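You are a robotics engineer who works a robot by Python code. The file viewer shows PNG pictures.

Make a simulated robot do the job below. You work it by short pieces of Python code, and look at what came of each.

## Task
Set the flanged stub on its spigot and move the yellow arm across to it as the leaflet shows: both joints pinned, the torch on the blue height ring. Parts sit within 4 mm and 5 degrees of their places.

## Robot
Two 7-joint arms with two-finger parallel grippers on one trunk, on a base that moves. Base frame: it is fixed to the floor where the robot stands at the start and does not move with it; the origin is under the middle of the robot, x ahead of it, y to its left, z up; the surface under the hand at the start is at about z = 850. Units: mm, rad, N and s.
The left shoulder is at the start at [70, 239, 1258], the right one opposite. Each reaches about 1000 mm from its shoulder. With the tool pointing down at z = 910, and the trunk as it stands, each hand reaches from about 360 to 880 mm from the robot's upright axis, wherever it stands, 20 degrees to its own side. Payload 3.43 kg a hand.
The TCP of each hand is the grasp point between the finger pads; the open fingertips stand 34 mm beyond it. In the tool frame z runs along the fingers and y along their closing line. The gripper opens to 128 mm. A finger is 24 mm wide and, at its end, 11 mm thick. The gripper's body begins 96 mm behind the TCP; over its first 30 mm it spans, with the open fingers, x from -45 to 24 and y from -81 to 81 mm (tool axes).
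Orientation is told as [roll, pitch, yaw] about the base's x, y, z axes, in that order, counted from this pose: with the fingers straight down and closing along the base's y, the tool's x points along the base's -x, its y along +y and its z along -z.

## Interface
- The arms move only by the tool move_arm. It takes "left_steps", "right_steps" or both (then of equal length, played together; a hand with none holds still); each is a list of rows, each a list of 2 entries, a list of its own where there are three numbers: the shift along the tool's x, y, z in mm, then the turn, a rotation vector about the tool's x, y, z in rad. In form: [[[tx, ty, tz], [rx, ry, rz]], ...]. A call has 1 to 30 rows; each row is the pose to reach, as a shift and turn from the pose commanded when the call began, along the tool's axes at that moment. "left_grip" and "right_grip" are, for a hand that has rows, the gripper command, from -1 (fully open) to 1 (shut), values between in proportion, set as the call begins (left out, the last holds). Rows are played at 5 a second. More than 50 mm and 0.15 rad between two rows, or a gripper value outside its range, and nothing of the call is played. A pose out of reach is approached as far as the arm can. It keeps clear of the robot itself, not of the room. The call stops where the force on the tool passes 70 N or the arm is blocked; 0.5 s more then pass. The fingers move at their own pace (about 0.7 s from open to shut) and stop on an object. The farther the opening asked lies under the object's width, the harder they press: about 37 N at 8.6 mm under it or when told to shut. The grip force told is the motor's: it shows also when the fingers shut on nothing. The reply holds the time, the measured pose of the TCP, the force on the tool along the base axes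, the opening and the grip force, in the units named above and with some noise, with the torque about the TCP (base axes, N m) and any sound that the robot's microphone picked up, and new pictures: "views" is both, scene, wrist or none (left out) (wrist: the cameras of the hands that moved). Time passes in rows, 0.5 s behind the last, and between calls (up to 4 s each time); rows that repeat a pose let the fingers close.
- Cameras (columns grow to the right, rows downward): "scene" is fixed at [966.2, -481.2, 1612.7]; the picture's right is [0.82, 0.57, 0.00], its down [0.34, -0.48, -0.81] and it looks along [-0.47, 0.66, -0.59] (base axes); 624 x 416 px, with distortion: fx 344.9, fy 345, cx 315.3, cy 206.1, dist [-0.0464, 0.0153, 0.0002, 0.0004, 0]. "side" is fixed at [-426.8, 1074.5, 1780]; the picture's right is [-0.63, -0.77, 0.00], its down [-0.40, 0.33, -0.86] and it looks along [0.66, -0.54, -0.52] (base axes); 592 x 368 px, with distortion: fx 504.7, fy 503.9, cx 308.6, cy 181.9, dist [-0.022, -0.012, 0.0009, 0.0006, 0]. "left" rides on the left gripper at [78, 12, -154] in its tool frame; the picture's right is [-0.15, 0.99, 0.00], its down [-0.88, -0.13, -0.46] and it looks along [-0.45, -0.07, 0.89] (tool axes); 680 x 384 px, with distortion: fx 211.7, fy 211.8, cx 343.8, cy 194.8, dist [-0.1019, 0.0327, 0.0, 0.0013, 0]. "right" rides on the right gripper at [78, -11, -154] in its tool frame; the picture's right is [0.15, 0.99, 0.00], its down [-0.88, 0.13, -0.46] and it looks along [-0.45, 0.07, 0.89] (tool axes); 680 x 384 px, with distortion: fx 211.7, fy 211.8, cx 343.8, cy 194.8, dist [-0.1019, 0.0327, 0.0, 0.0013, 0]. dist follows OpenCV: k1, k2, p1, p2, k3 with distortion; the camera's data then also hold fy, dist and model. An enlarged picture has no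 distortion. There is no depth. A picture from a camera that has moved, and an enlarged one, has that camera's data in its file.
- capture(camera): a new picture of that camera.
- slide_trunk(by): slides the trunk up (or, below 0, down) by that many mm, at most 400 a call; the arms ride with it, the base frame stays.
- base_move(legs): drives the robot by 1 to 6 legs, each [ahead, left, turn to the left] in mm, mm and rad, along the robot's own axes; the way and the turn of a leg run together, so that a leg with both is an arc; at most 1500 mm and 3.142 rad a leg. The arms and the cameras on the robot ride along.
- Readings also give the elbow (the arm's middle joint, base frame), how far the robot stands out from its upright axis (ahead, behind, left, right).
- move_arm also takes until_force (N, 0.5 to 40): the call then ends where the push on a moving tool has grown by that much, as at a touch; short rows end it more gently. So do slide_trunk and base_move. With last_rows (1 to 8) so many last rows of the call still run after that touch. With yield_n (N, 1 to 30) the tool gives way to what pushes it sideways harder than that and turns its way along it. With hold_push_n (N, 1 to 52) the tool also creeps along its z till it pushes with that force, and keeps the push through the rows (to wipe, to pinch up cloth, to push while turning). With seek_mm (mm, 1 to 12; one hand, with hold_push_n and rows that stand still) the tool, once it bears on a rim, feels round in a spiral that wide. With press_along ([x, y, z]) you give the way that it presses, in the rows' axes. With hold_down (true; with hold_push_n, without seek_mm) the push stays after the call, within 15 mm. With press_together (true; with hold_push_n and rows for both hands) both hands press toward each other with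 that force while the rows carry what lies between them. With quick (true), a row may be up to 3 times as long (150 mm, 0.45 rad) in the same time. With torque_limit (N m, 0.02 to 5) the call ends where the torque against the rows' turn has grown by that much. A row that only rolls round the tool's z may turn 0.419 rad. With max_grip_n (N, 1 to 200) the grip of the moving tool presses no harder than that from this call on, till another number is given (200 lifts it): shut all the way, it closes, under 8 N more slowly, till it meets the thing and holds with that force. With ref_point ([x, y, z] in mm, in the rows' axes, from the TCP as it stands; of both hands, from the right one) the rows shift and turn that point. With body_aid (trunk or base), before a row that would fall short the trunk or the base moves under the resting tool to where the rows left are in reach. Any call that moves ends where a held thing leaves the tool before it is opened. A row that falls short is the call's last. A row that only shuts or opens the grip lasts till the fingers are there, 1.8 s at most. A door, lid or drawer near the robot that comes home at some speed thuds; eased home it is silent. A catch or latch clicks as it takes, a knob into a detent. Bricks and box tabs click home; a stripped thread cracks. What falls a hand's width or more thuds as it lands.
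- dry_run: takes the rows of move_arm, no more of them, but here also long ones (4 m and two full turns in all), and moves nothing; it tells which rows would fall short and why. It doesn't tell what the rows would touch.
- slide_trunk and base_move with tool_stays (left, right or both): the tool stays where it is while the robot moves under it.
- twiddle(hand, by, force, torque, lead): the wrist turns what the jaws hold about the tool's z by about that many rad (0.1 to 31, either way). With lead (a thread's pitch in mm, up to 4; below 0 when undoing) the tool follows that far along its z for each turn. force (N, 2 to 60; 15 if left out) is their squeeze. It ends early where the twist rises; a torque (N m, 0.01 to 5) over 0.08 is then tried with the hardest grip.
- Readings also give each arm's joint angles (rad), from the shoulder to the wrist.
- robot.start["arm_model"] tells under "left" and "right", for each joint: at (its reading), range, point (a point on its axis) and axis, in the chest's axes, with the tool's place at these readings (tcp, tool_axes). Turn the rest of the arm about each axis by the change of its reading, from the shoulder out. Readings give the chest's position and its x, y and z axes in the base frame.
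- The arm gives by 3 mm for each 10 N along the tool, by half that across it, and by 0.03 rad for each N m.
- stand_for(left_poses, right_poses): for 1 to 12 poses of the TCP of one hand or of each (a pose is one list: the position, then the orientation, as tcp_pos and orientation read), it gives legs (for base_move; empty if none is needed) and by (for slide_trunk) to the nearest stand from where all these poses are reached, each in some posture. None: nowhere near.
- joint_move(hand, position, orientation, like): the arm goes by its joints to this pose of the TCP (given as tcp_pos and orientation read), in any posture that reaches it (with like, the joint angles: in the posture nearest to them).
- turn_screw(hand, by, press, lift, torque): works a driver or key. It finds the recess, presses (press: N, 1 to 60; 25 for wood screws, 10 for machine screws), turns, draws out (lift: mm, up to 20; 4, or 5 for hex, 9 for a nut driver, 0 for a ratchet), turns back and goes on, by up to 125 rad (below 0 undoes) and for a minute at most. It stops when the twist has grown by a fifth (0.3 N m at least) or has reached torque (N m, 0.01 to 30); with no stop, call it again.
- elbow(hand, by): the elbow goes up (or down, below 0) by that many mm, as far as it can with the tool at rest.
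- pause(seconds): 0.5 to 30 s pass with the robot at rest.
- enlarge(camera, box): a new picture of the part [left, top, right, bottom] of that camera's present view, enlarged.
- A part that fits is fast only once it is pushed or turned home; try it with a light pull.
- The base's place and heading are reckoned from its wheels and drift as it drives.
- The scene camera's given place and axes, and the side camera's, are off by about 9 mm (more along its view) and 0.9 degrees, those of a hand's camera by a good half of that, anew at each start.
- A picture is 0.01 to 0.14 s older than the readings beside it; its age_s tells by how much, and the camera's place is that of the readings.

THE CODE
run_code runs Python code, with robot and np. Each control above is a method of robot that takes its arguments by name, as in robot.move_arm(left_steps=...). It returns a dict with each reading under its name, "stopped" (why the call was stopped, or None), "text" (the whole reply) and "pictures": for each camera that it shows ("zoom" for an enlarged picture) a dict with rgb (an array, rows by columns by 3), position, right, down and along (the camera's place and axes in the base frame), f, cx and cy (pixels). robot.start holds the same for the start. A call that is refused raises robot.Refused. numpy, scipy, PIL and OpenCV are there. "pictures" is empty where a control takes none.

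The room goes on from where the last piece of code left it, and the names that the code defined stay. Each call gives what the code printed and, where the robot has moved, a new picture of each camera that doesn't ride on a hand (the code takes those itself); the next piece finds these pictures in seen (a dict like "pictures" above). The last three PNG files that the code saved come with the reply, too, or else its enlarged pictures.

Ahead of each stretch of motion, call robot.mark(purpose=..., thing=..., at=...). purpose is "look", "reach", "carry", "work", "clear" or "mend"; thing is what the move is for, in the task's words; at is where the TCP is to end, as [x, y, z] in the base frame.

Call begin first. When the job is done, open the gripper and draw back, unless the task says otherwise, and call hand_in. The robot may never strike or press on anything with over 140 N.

Request:
begin()

```text
The code runs in /workdir/runs/start0.
time_s: 0.0
left_tcp_pos: [474.9, 555.5, 1325.2]
left_orientation: [0.001, 0.003, 0.0]
left_contact_force: [0.1, 0.3, -0.4]
left_torque: [0.0, -0.02, 0.01]
left_opening: 128.0
left_grasp_force: 0.0
left_joint angles: [-0.134, 2.206, 0.276, 1.56, 2.201, -1.663, 0.155]
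left_elbow: [136.0, 580.2, 1512.1]
right_tcp_pos: [362.1, 10.3, 1369.6]
right_orientation: [0.001, 0.001, -0.001]
right_contact_force: [-0.8, 0.4, 1.0]
right_torque: [-0.03, 0.02, 0.01]
right_opening: 127.9
right_grasp_force: 0.0
right_joint angles: [2.103, 0.211, -1.133, 1.861, -0.881, 1.876, -1.262]
right_elbow: [429.1, -299.5, 1486.5]
trunk travel left (down, up): [-738.0, 202.0]
robot x, y, heading: [-0.6, 1.2, 0.002]
stands out: [519.0, 299.0, 660.0, 368.0]
chest position: [3.3, 2.2, 1257.2]
chest axes: [[1.0, 0.0, -0.0031], [0.0, 1.0, -0.0018], [0.0031, 0.0018, 1.0]]
at 0 s; pictures: scene, side
```

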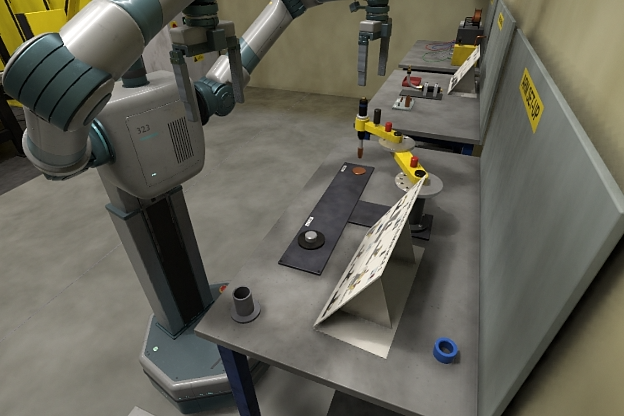

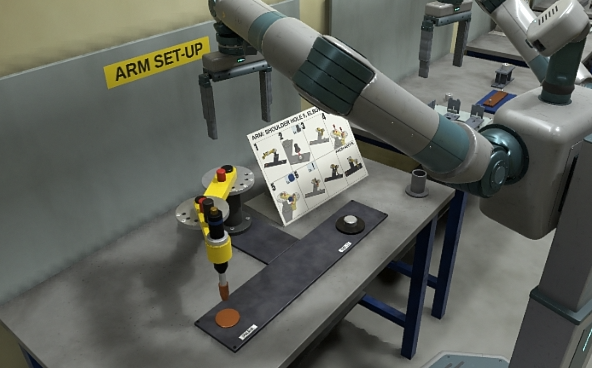

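```python
from PIL import Image
import cv2
def save(p,name):
    Image.fromarray(np.asarray(p['rgb']).astype('uint8')).save(name)
print(robot.start.keys())
r=robot.enlarge(camera='side',box=[240,100,380,230]); p=r['pictures']['zoom']; print(p['rgb'].shape,{k:v for k,v in p.items() if k!='rgb'}); save(p,'a.png')
r=robot.capture(camera='left'); save(r['pictures']['left'],'b.png')
r=robot.capture(camera='right'); save(r['pictures']['right'],'c.png')
print(r['text'])
print(robot.start['arm_model'])
```

```text
dict_keys(['stopped', 'text', 'time_s', 'left_tcp_pos', 'left_orientation', 'left_contact_force', 'left_torque', 'left_opening', 'left_grasp_force', 'left_joint angles', 'left_elbow', 'right_tcp_pos', 'right_orientation', 'right_contact_force', 'right_torque', 'right_opening', 'right_grasp_force', 'right_joint angles', 'right_elbow', 'trunk travel left (down, up)', 'robot x, y, heading', 'stands out', 'chest position', 'chest axes', 'pictures', 'arm_model'])
(373, 592, 3) {'position': array([-426.8, 1074.5, 1780. ]), 'right': array([-0.6323, -0.7747,  0.    ]), 'down': array([-0.3992,  0.3258, -0.857 ]), 'along': array([ 0.6639, -0.5419, -0.5153]), 'f': 1444.4, 'cx': 292.0, 'cy': 235.1, 'age_s': 0.035}
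taken
{'left': {'at': [-0.13439, 2.20662, 0.27611, 1.5605, 2.20069, -1.6633, 0.15464], 'range': [[-1.15192, 2.96706], [-0.40143, 2.56563], [-2.56563, 2.56563], [0.03491, 2.51327], [-2.86234, 2.86234], [-2.00713, 2.00713], [-3.00197, 3.00197]], 'point': [[66.1, 161.0, 0.9], [66.1, 237.1, 1.0], [76.1, 340.4, 76.9], [131.5, 576.1, 256.8], [239.6, 585.8, 286.5], [464.7, 550.6, 308.8], [465.0, 550.7, 253.8]], 'axis': [[0.0, -1.0, -0.0018], [0.9914, 0.0002, -0.131], [-0.0778, -0.8035, -0.5902], [0.1688, 0.5729, -0.8021], [-0.9833, 0.1538, -0.0971], [-0.1542, -0.988, -0.0036], [-0.0052, -0.0029, 1.0]], 'slides': [False, False, False, False, False, False, False], 'tcp': [466.0, 551.3, 72.8], 'tool_axes': [[-1.0, 0.0002, -0.0052], [0.0002, 1.0, 0.0029], [0.0052, 0.0029, -1.0]]}, 'right': {'at': [2.10312, 0.21118, -1.13185, 1.86087, -0.88191, 1.87588, -1.26187], 'range': [[-1.15192, 2.96706], [-0.40143, 2.56563], [-2.56563, 2.56563], [0.03491, 2.51327], [-2.86234, 2.86234], [-2.00713, 2.00713], [-3.00197, 3.00197]], 'point': [[66.1, -165.6, 0.3], [66.1, -241.7, 0.1], [174.2, -268.8, 64.2], [424.6, -303.1, 228.8], [419.0, -203.7, 281.3], [352.2, 4.1, 350.4], [352.5, 4.2, 295.4]], 'axis': [[0.0, -1.0, -0.0018], [0.5102, 0.0016, -0.86], [0.8409, -0.2106, 0.4985], [-0.5385, -0.4168, 0.7323], [-0.2919, 0.9075, 0.3019], [-0.9525, -0.3044, -0.0057], [0.0049, 0.0032, -1.0]], 'slides': [False, False, False, False, False, False, False], 'tcp': [353.4, 4.8, 114.4], 'tool_axes': [[-1.0, -0.0004, -0.0049], [-0.0004, 1.0, 0.0032], [0.0049, 0.0032, -1.0]]}}
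at 0 s; pictures: a.png, b.png, c.png
```

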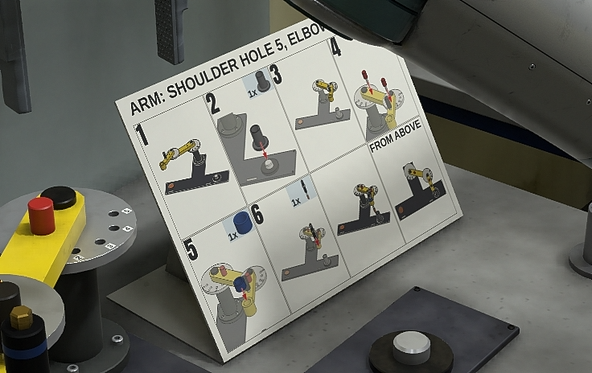

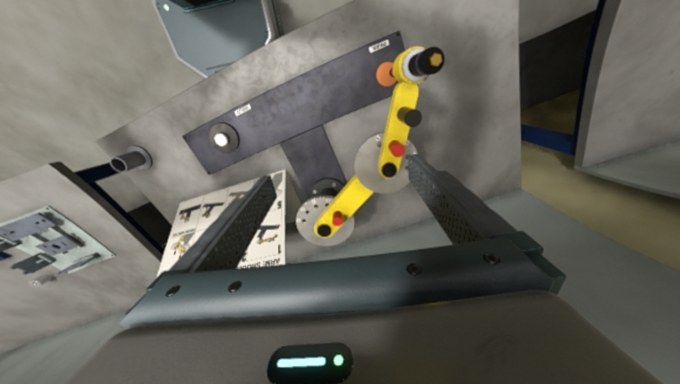

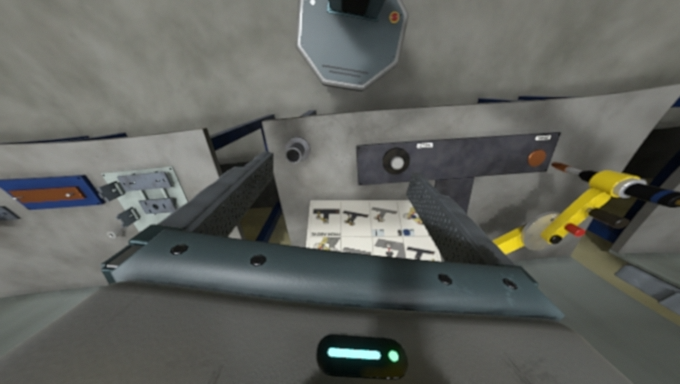

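```python
def zoom(cam,box,name=None,scale=1):
    r=robot.enlarge(camera=cam,box=box); p=r['pictures']['zoom']
    if name:
        im=Image.fromarray(np.asarray(p['rgb']).astype('uint8'))
        if scale!=1: im=im.resize((int(im.width*scale),int(im.height*scale)),Image.LANCZOS)
        im.save(name)
    return p
p=zoom('side',[245,110,315,175],'a.png',2)
p=zoom('side',[295,105,365,160],'b.png',2)
p=zoom('side',[262,160,332,228],'c.png',2)
```

```text
at 0 s; pictures: a.png, b.png, c.png
```

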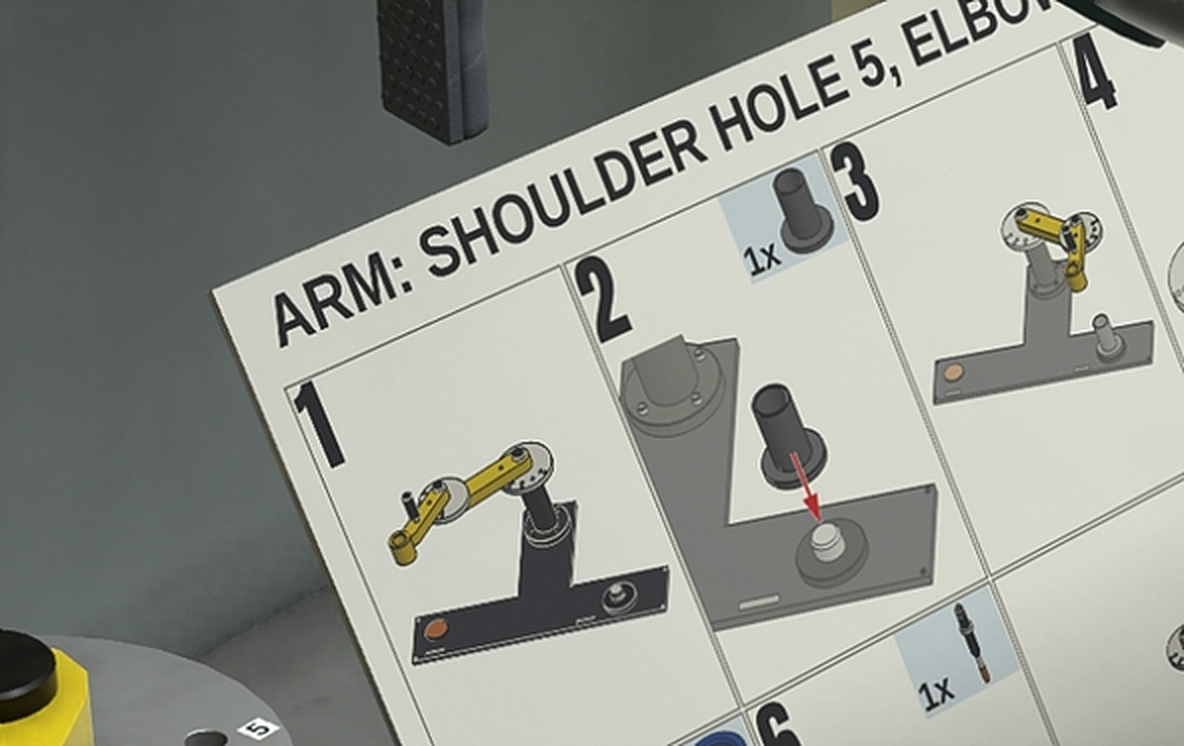

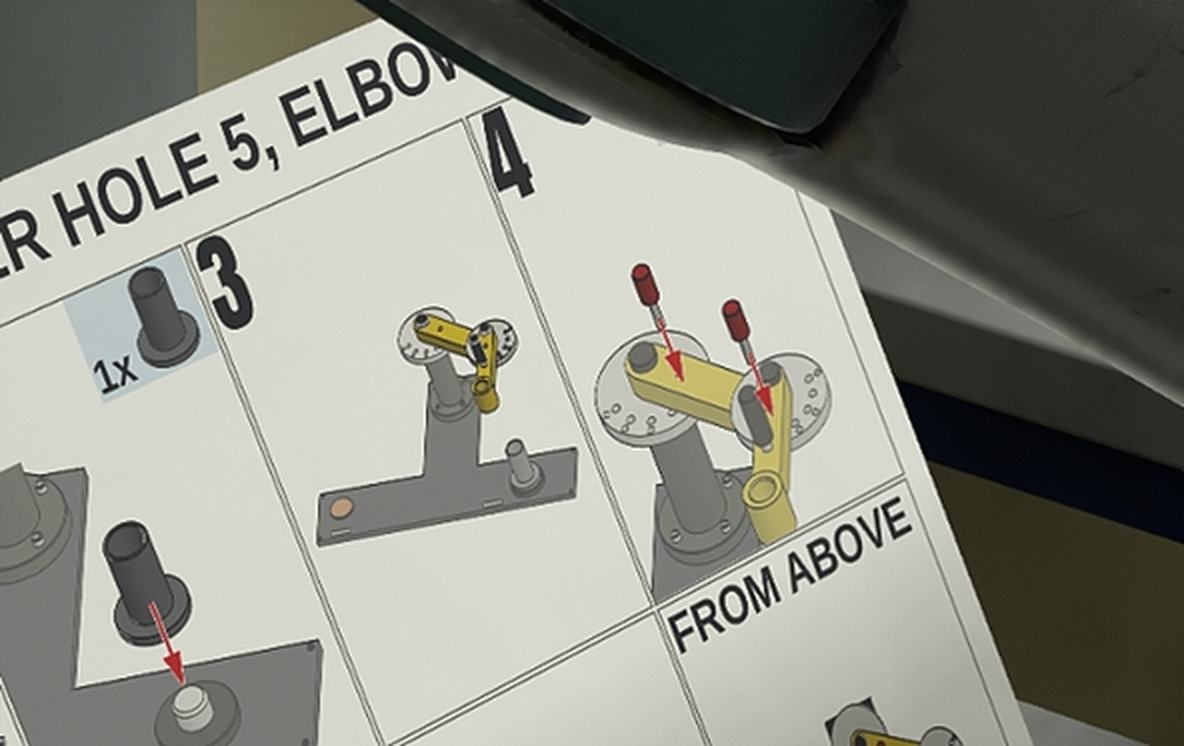

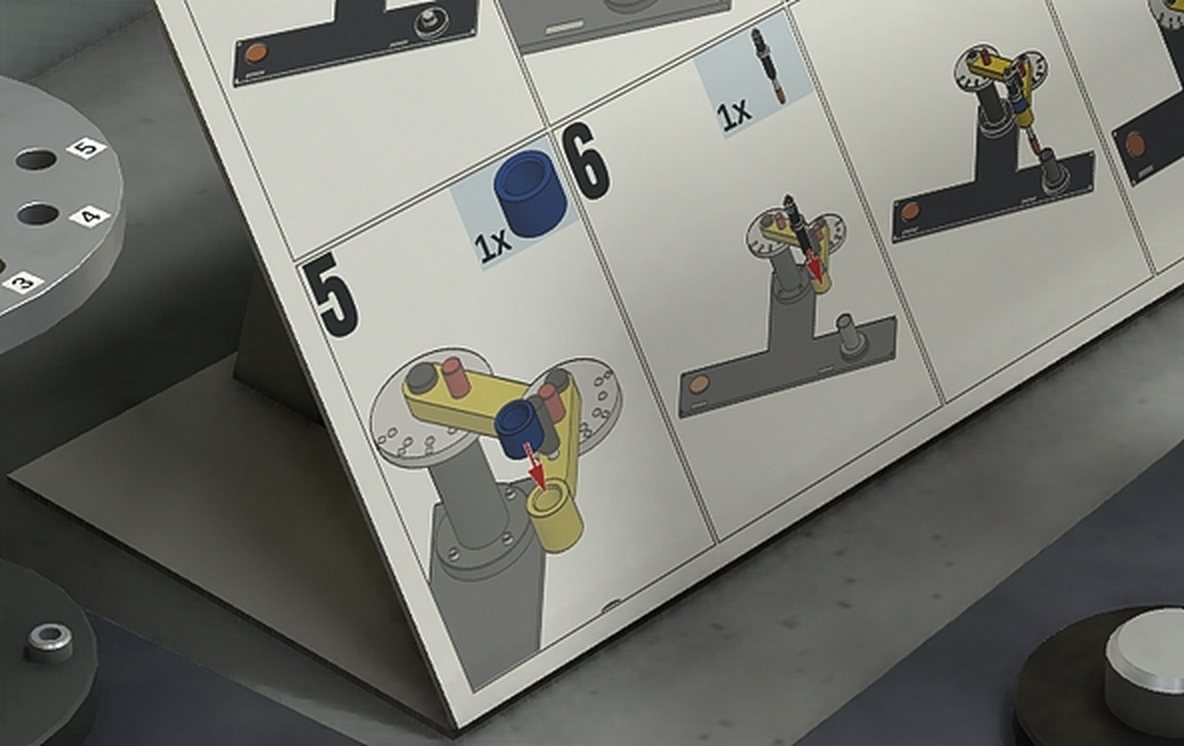

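```python
p=zoom('side',[315,140,372,195],'a.png',2)
p=zoom('side',[160,155,270,255],'b.png',2)
p=zoom('side',[175,195,265,335],'c.png',2)
```

```text
at 0 s; pictures: a.png, b.png, c.png
```

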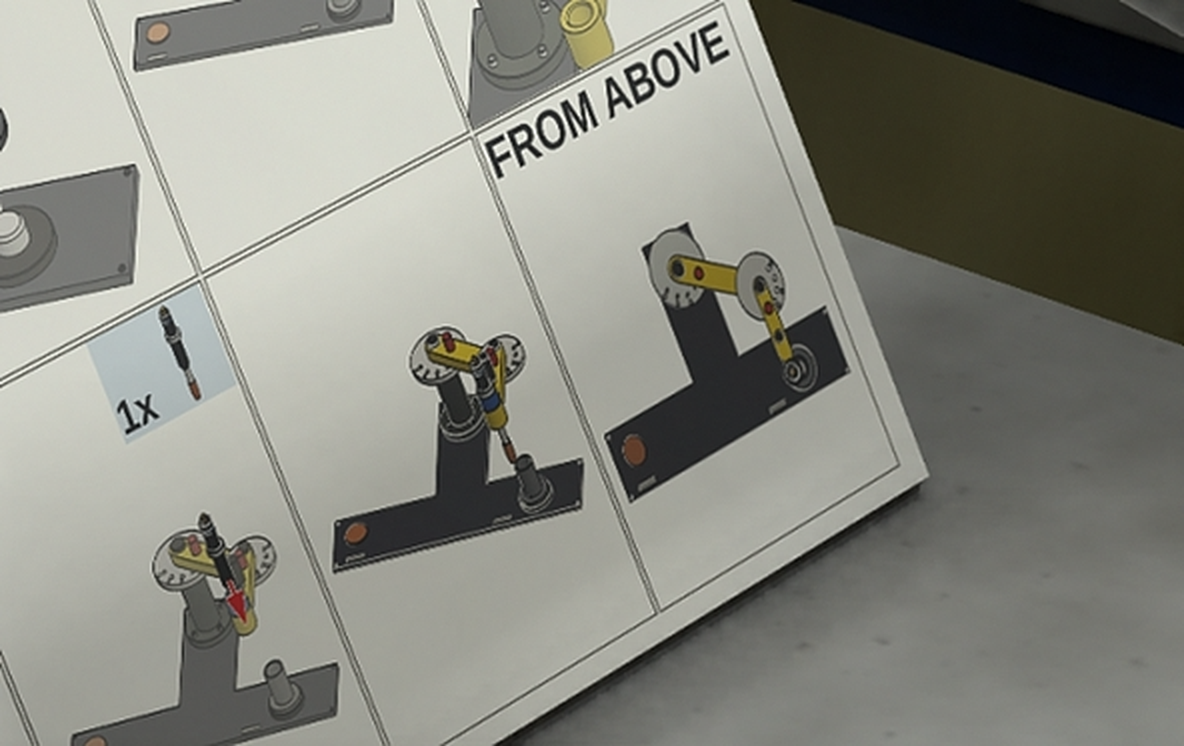

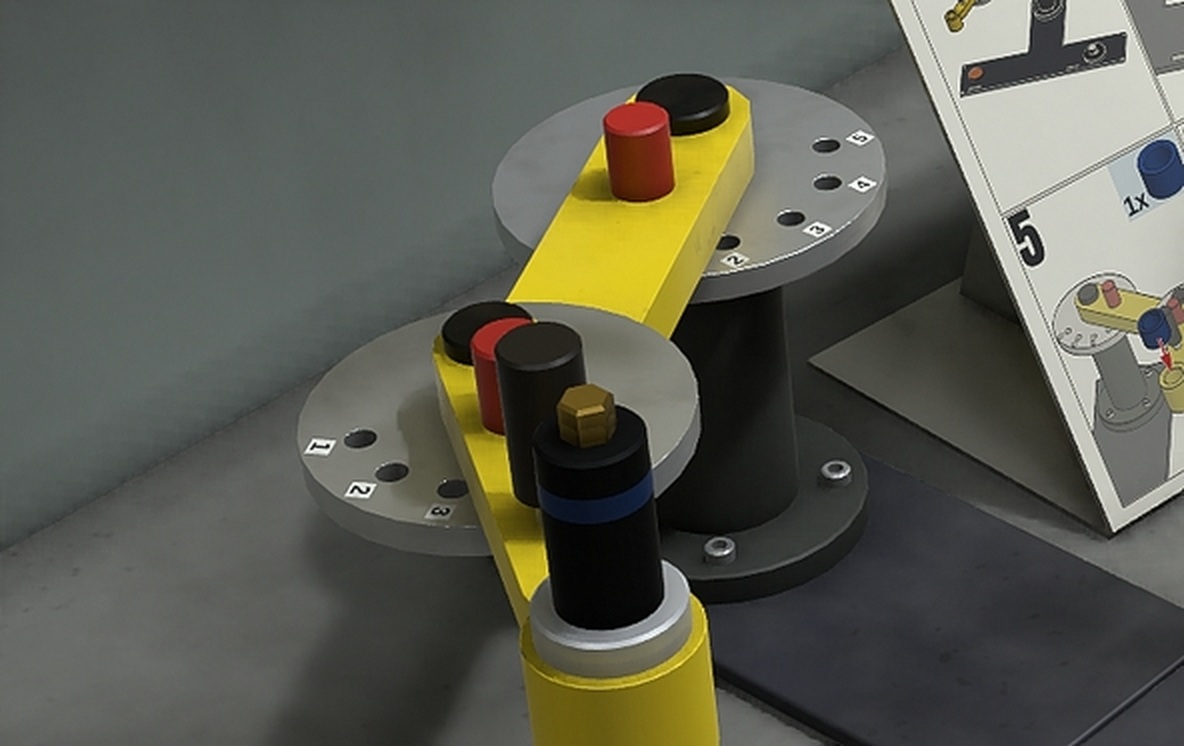

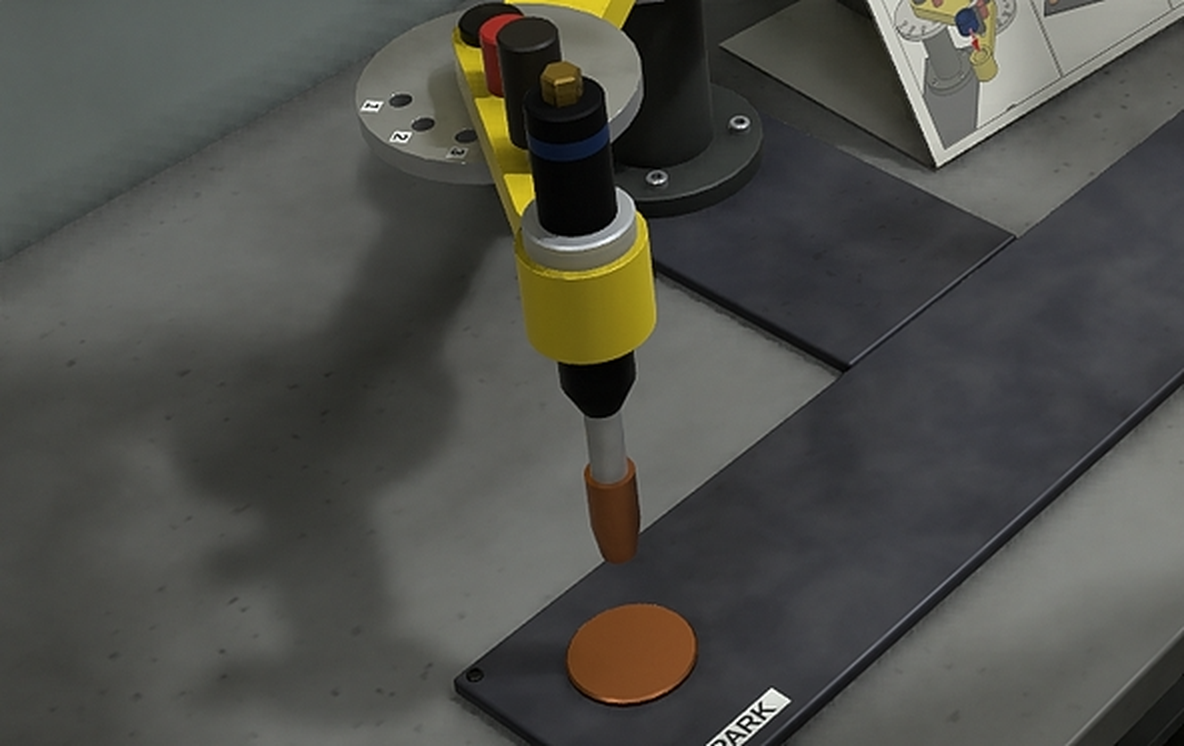

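```python
p=zoom('scene',[340,90,450,210],'a.png',2)
p=zoom('scene',[305,165,435,335],'b.png',2)
p=zoom('scene',[340,92,400,165],'c.png',2)
```

```text
at 0 s; pictures: a.png, b.png, c.png
```

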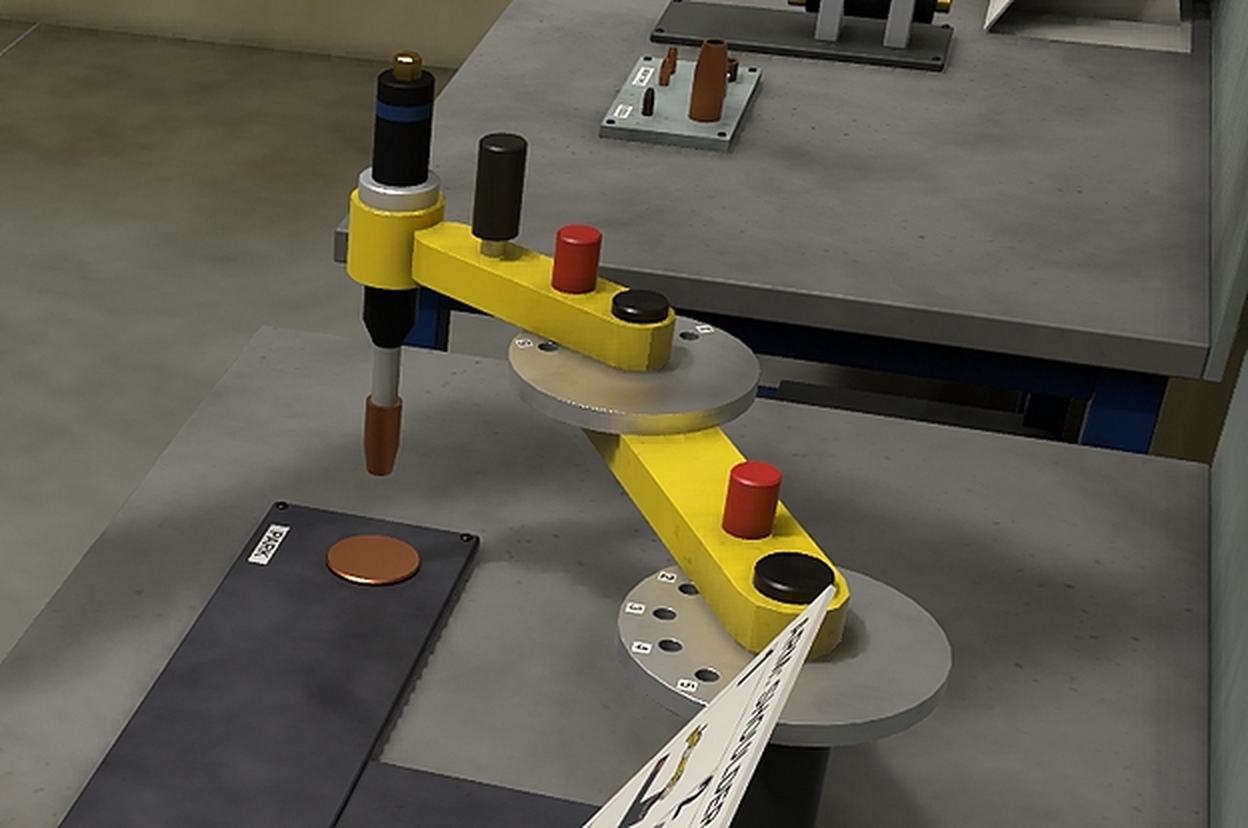

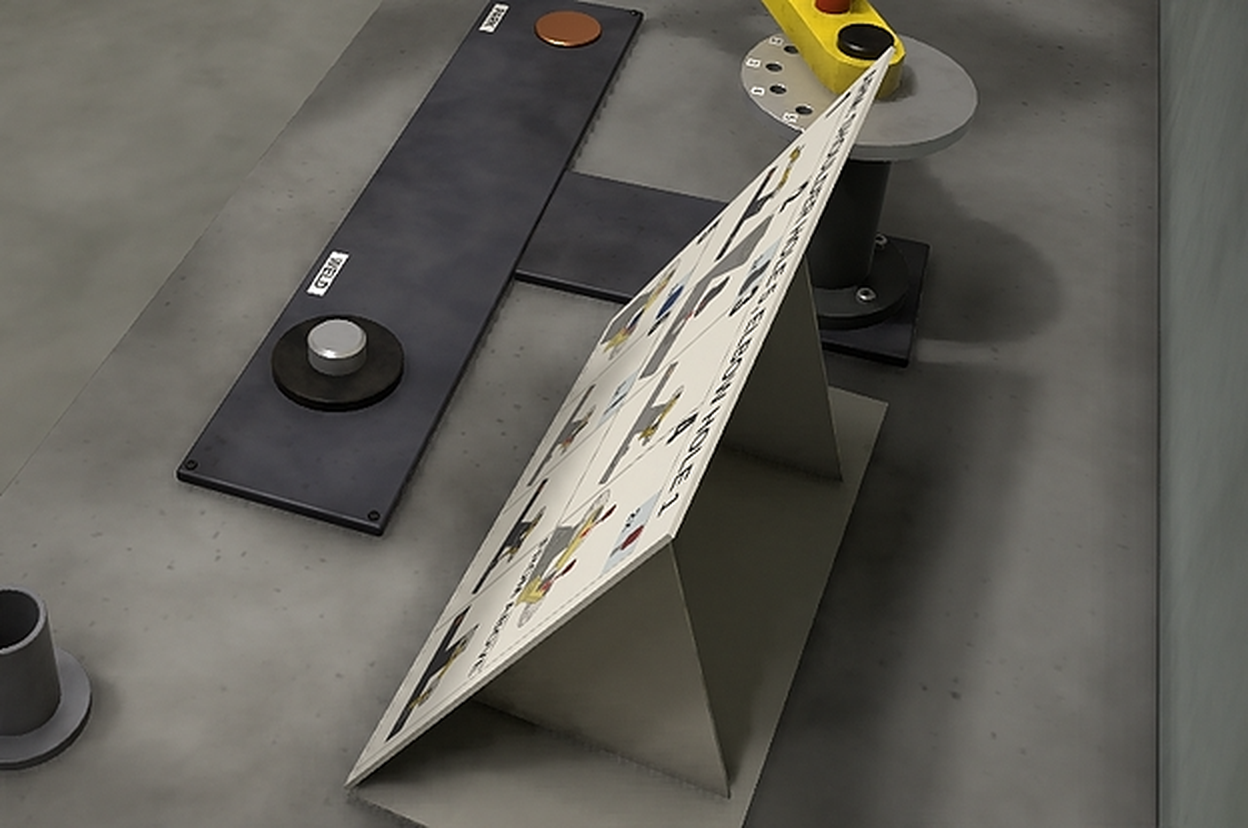

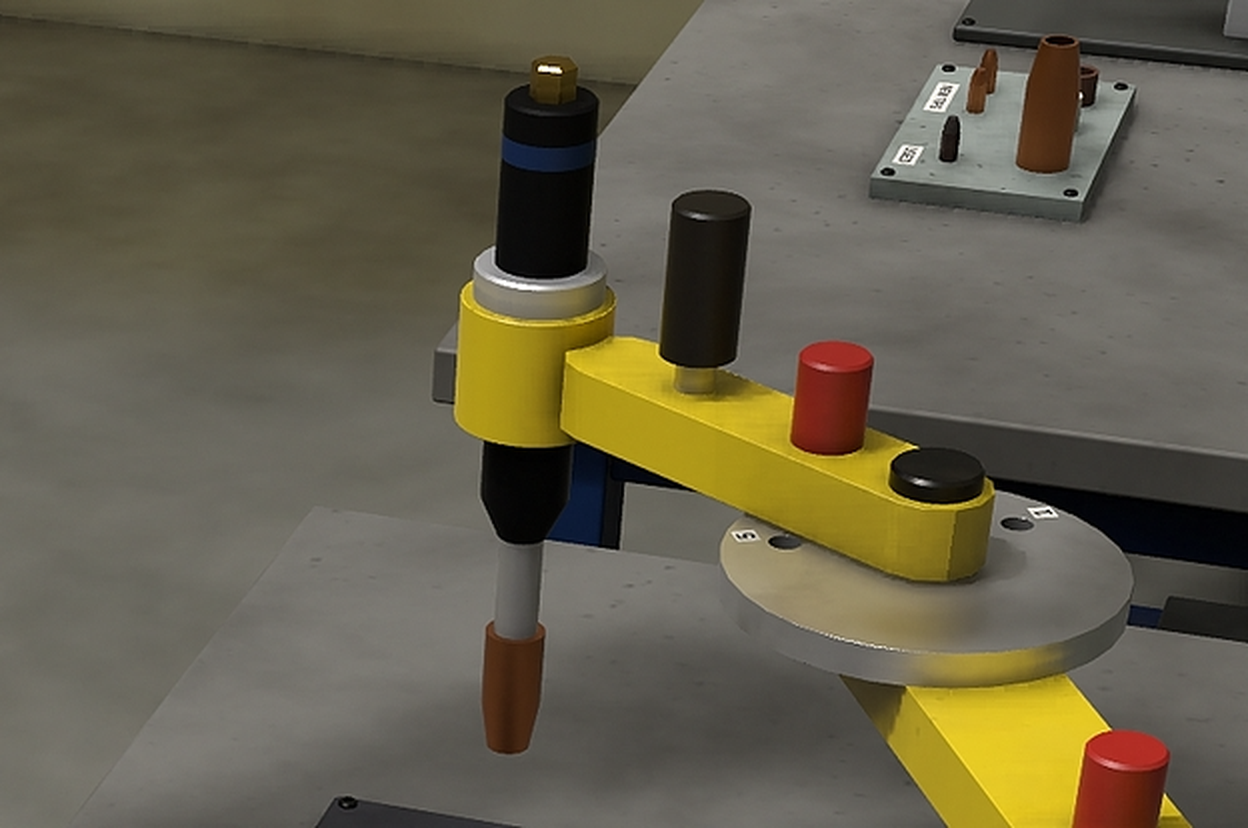

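```python
p=zoom('scene',[372,170,432,285])
im=np.asarray(p['rgb']).astype('uint8'); print(im.shape)
p=zoom('scene',[375,215,420,285])
im=Image.fromarray(np.asarray(p['rgb']).astype('uint8')).resize((1248,832),Image.LANCZOS).rotate(113,expand=False); im.save('a.png')
Z={}
Z['sc_stub']=zoom('scene',[195,268,299,337],'b.png',2)
Z['sc_ring']=zoom('scene',[395,315,499,384],'c.png',2)
for k in Z: print({a:b for a,b in Z[k].items() if a!='rgb'})
print({a:b for a,b in robot.start['pictures']['scene'].items() if a!='rgb'})
```

```text
(414, 624, 3)
{'position': array([ 966.2, -481.2, 1612.7]), 'right': array([0.8185, 0.5745, 0.    ]), 'down': array([ 0.3367, -0.4797, -0.8103]), 'along': array([-0.4655,  0.6632, -0.586 ]), 'f': 2027.8, 'cx': 717.8, 'cy': -364.2, 'age_s': 0.044}
{'position': array([ 966.2, -481.2, 1612.7]), 'right': array([0.8185, 0.5745, 0.    ]), 'down': array([ 0.3367, -0.4797, -0.8103]), 'along': array([-0.4655,  0.6632, -0.586 ]), 'f': 1982.5, 'cx': -457.5, 'cy': -629.9, 'age_s': 0.044}
{'position': array([ 966.2, -481.2, 1612.7]), 'right': array([0.8185, 0.5745, 0.    ]), 'down': array([ 0.3367, -0.4797, -0.8103]), 'along': array([-0.4655,  0.6632, -0.586 ]), 'f': 344.9, 'cx': 315.3, 'cy': 206.1, 'fy': 345.0, 'dist': array([-0.0464,  0.0153,  0.0002,  0.0004,  0.    ]), 'model': 'radial', 'age_s': 0.044}
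at 0 s; pictures: a.png, b.png, c.png
```

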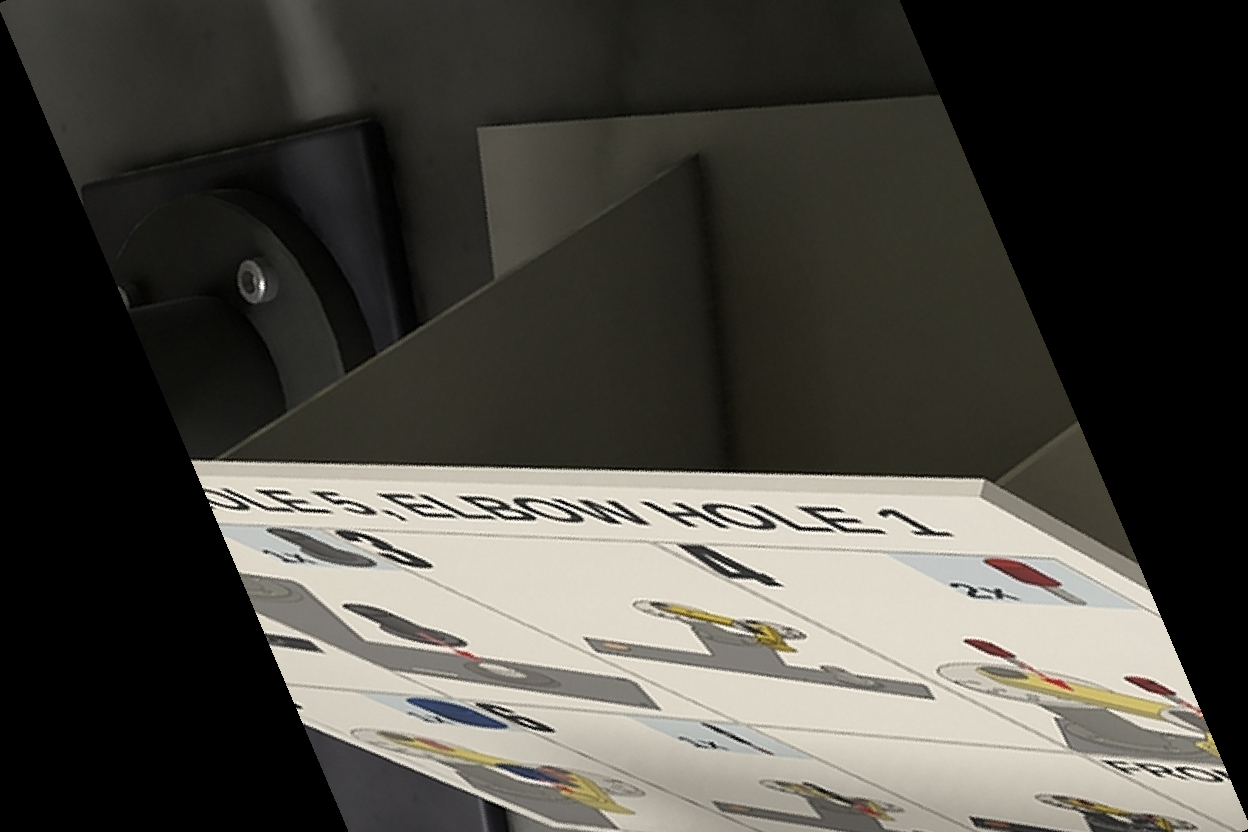

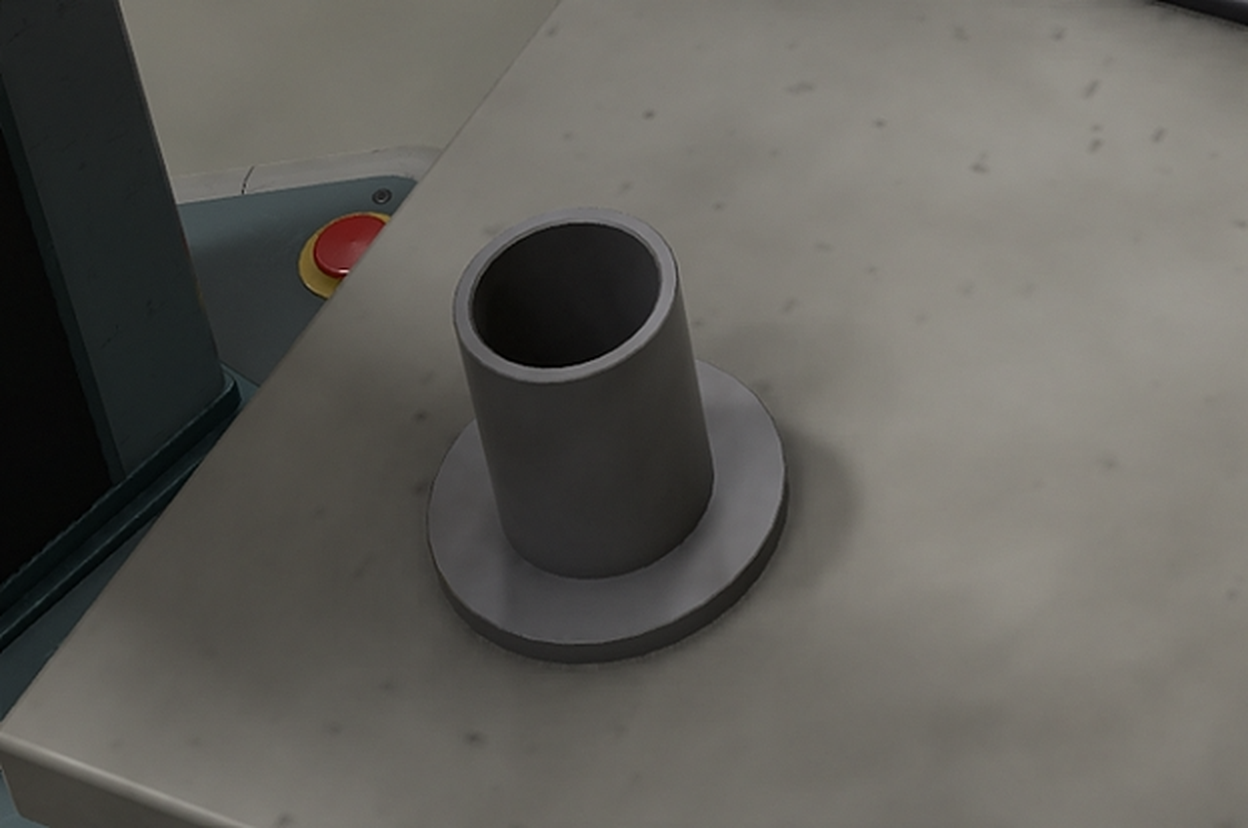

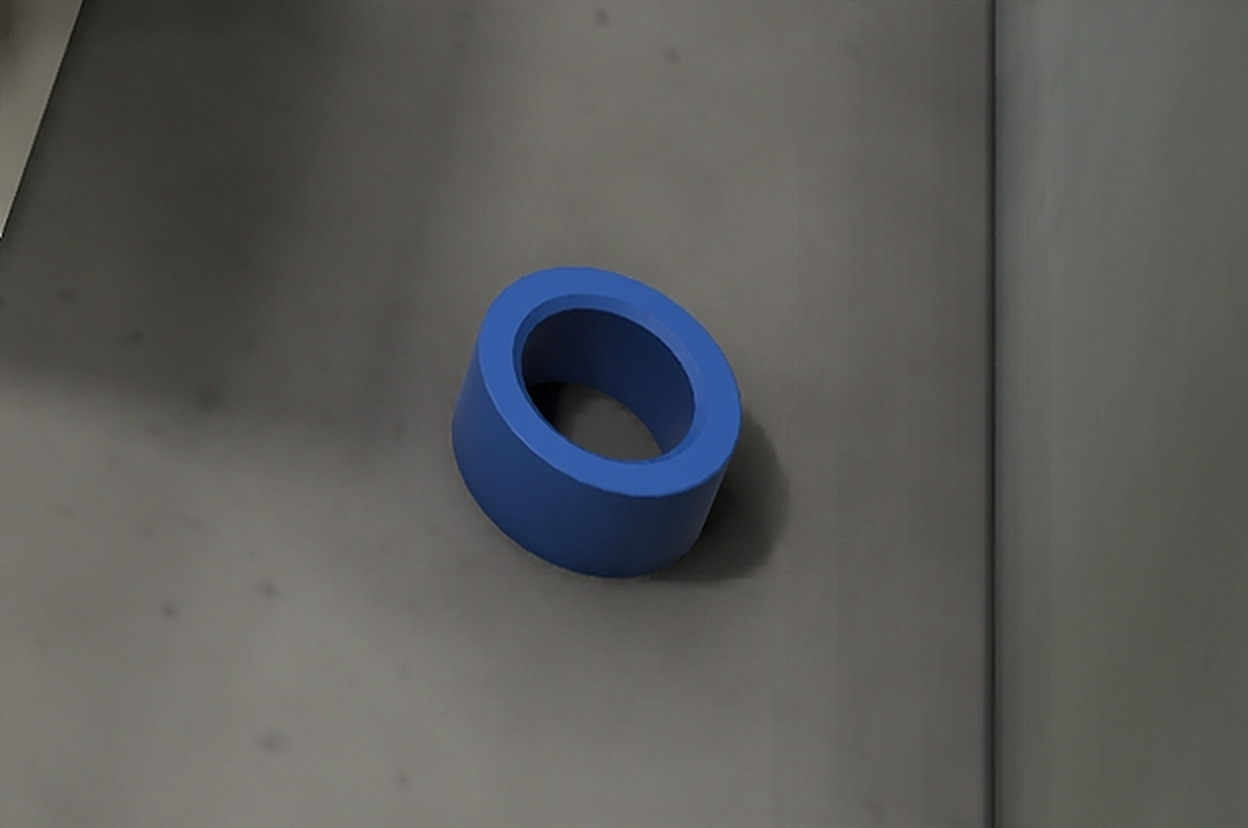

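```python
Z['l_fore']=zoom('left',[345,35,465,103],'a.png',2)
Z['l_elb']=zoom('left',[325,100,465,200],'b.png',2)
Z['l_sh']=zoom('left',[270,180,390,250],'c.png',2)
for k in ['l_fore','l_elb','l_sh']: print({a:b for a,b in Z[k].items() if a!='rgb'},Z[k]['rgb'].shape)
```

```text
{'position': array([ 396.4,  567.6, 1479.5]), 'right': array([ 1.460e-01,  9.893e-01, -9.000e-04]), 'down': array([ 0.8818, -0.1297,  0.4534]), 'along': array([ 0.4485, -0.067 , -0.8913]), 'f': 1045.8, 'cx': 16.6, 'cy': 846.9, 'age_s': 0.047} (385, 680, 3)
{'position': array([ 396.4,  567.6, 1479.5]), 'right': array([ 1.460e-01,  9.893e-01, -9.000e-04]), 'down': array([ 0.8818, -0.1297,  0.4534]), 'along': array([ 0.4485, -0.067 , -0.8913]), 'f': 777.4, 'cx': 142.2, 'cy': 365.0, 'age_s': 0.047} (385, 680, 3)
{'position': array([ 396.4,  567.6, 1479.5]), 'right': array([ 1.460e-01,  9.893e-01, -9.000e-04]), 'down': array([ 0.8818, -0.1297,  0.4534]), 'along': array([ 0.4485, -0.067 , -0.8913]), 'f': 1143.7, 'cx': 417.5, 'cy': 80.6, 'age_s': 0.047} (385, 680, 3)
at 0 s; pictures: a.png, b.png, c.png
```

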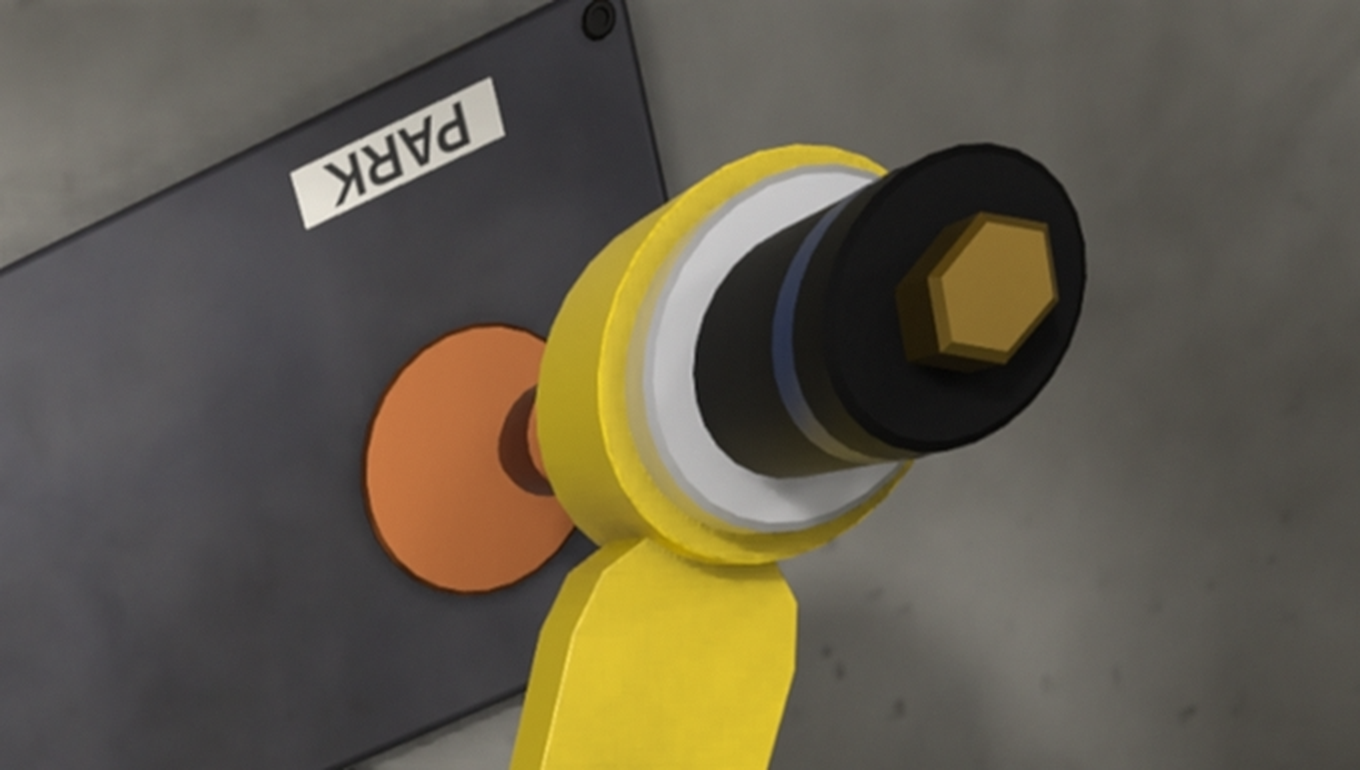

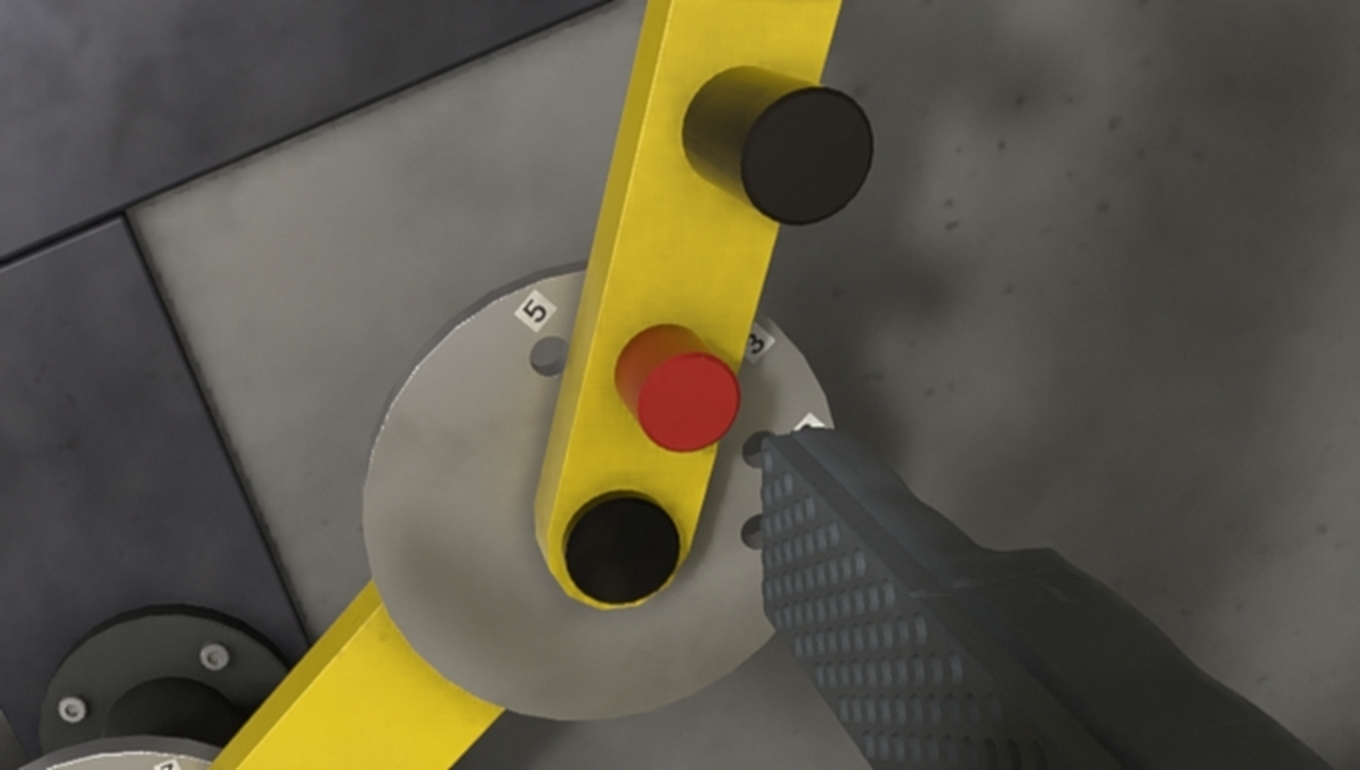

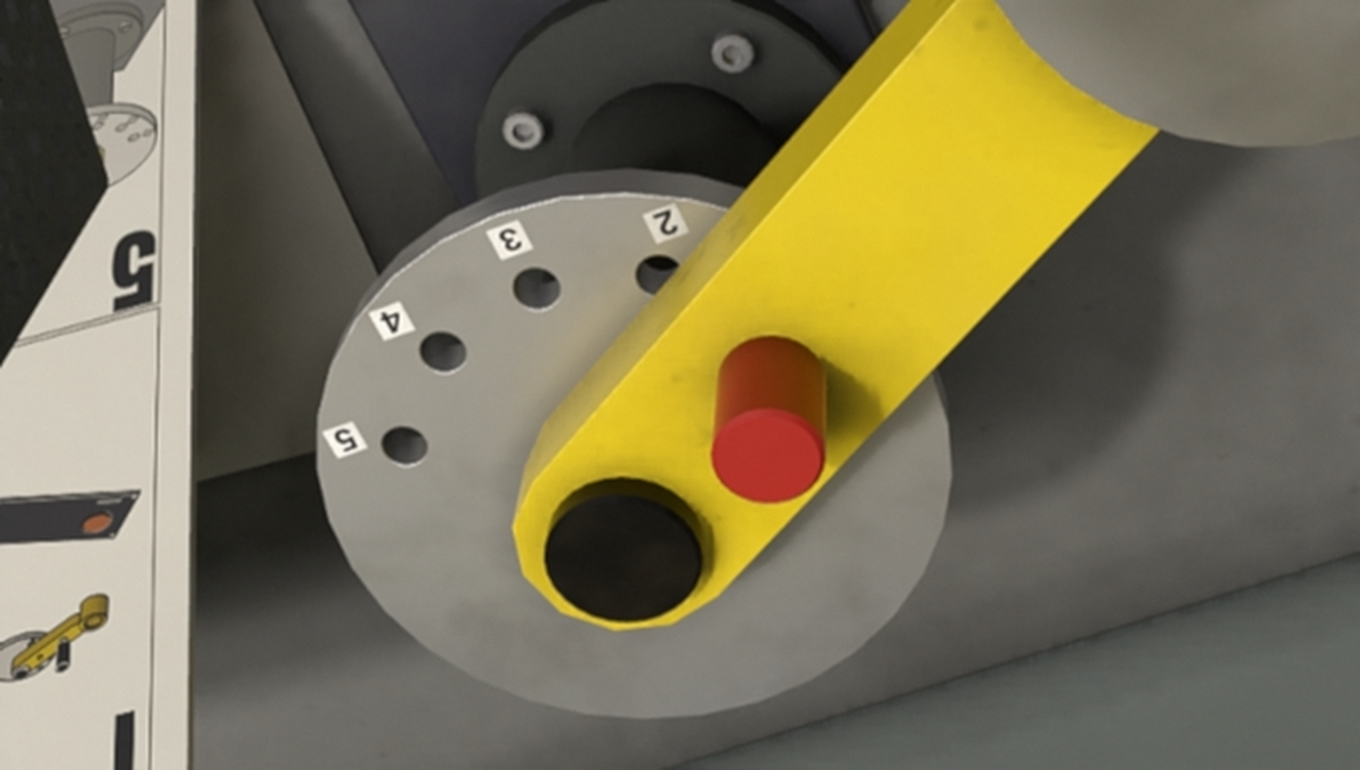

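```python
Z['r_stub']=zoom('right',[245,115,358,179],'a.png',2)
Z['r_spig']=zoom('right',[345,130,458,194],'b.png',2)
Z['r_arm']=zoom('right',[490,120,680,270],'c.png',2)
for k in ['r_stub','r_spig','r_arm']: print({a:b for a,b in Z[k].items() if a!='rgb'},Z[k]['rgb'].shape)
```

```text
{'position': array([ 283.5,   -3.5, 1523.3]), 'right': array([-0.1463,  0.9893,  0.0021]), 'down': array([0.8808, 0.1294, 0.4555]), 'along': array([ 0.4503,  0.0684, -0.8902]), 'f': 1218.3, 'cx': 593.9, 'cy': 476.1, 'age_s': 0.019} (385, 680, 3)
{'position': array([ 283.5,   -3.5, 1523.3]), 'right': array([-0.1463,  0.9893,  0.0021]), 'down': array([0.8808, 0.1294, 0.4555]), 'along': array([ 0.4503,  0.0684, -0.8902]), 'f': 1228.9, 'cx': -6.7, 'cy': 389.5, 'age_s': 0.019} (385, 680, 3)
{'position': array([ 283.5,   -3.5, 1523.3]), 'right': array([-0.1463,  0.9893,  0.0021]), 'down': array([0.8808, 0.1294, 0.4555]), 'along': array([ 0.4503,  0.0684, -0.8902]), 'f': 502.1, 'cx': -252.6, 'cy': 191.8, 'age_s': 0.019} (385, 680, 3)
at 0 s; pictures: a.png, b.png, c.png
```

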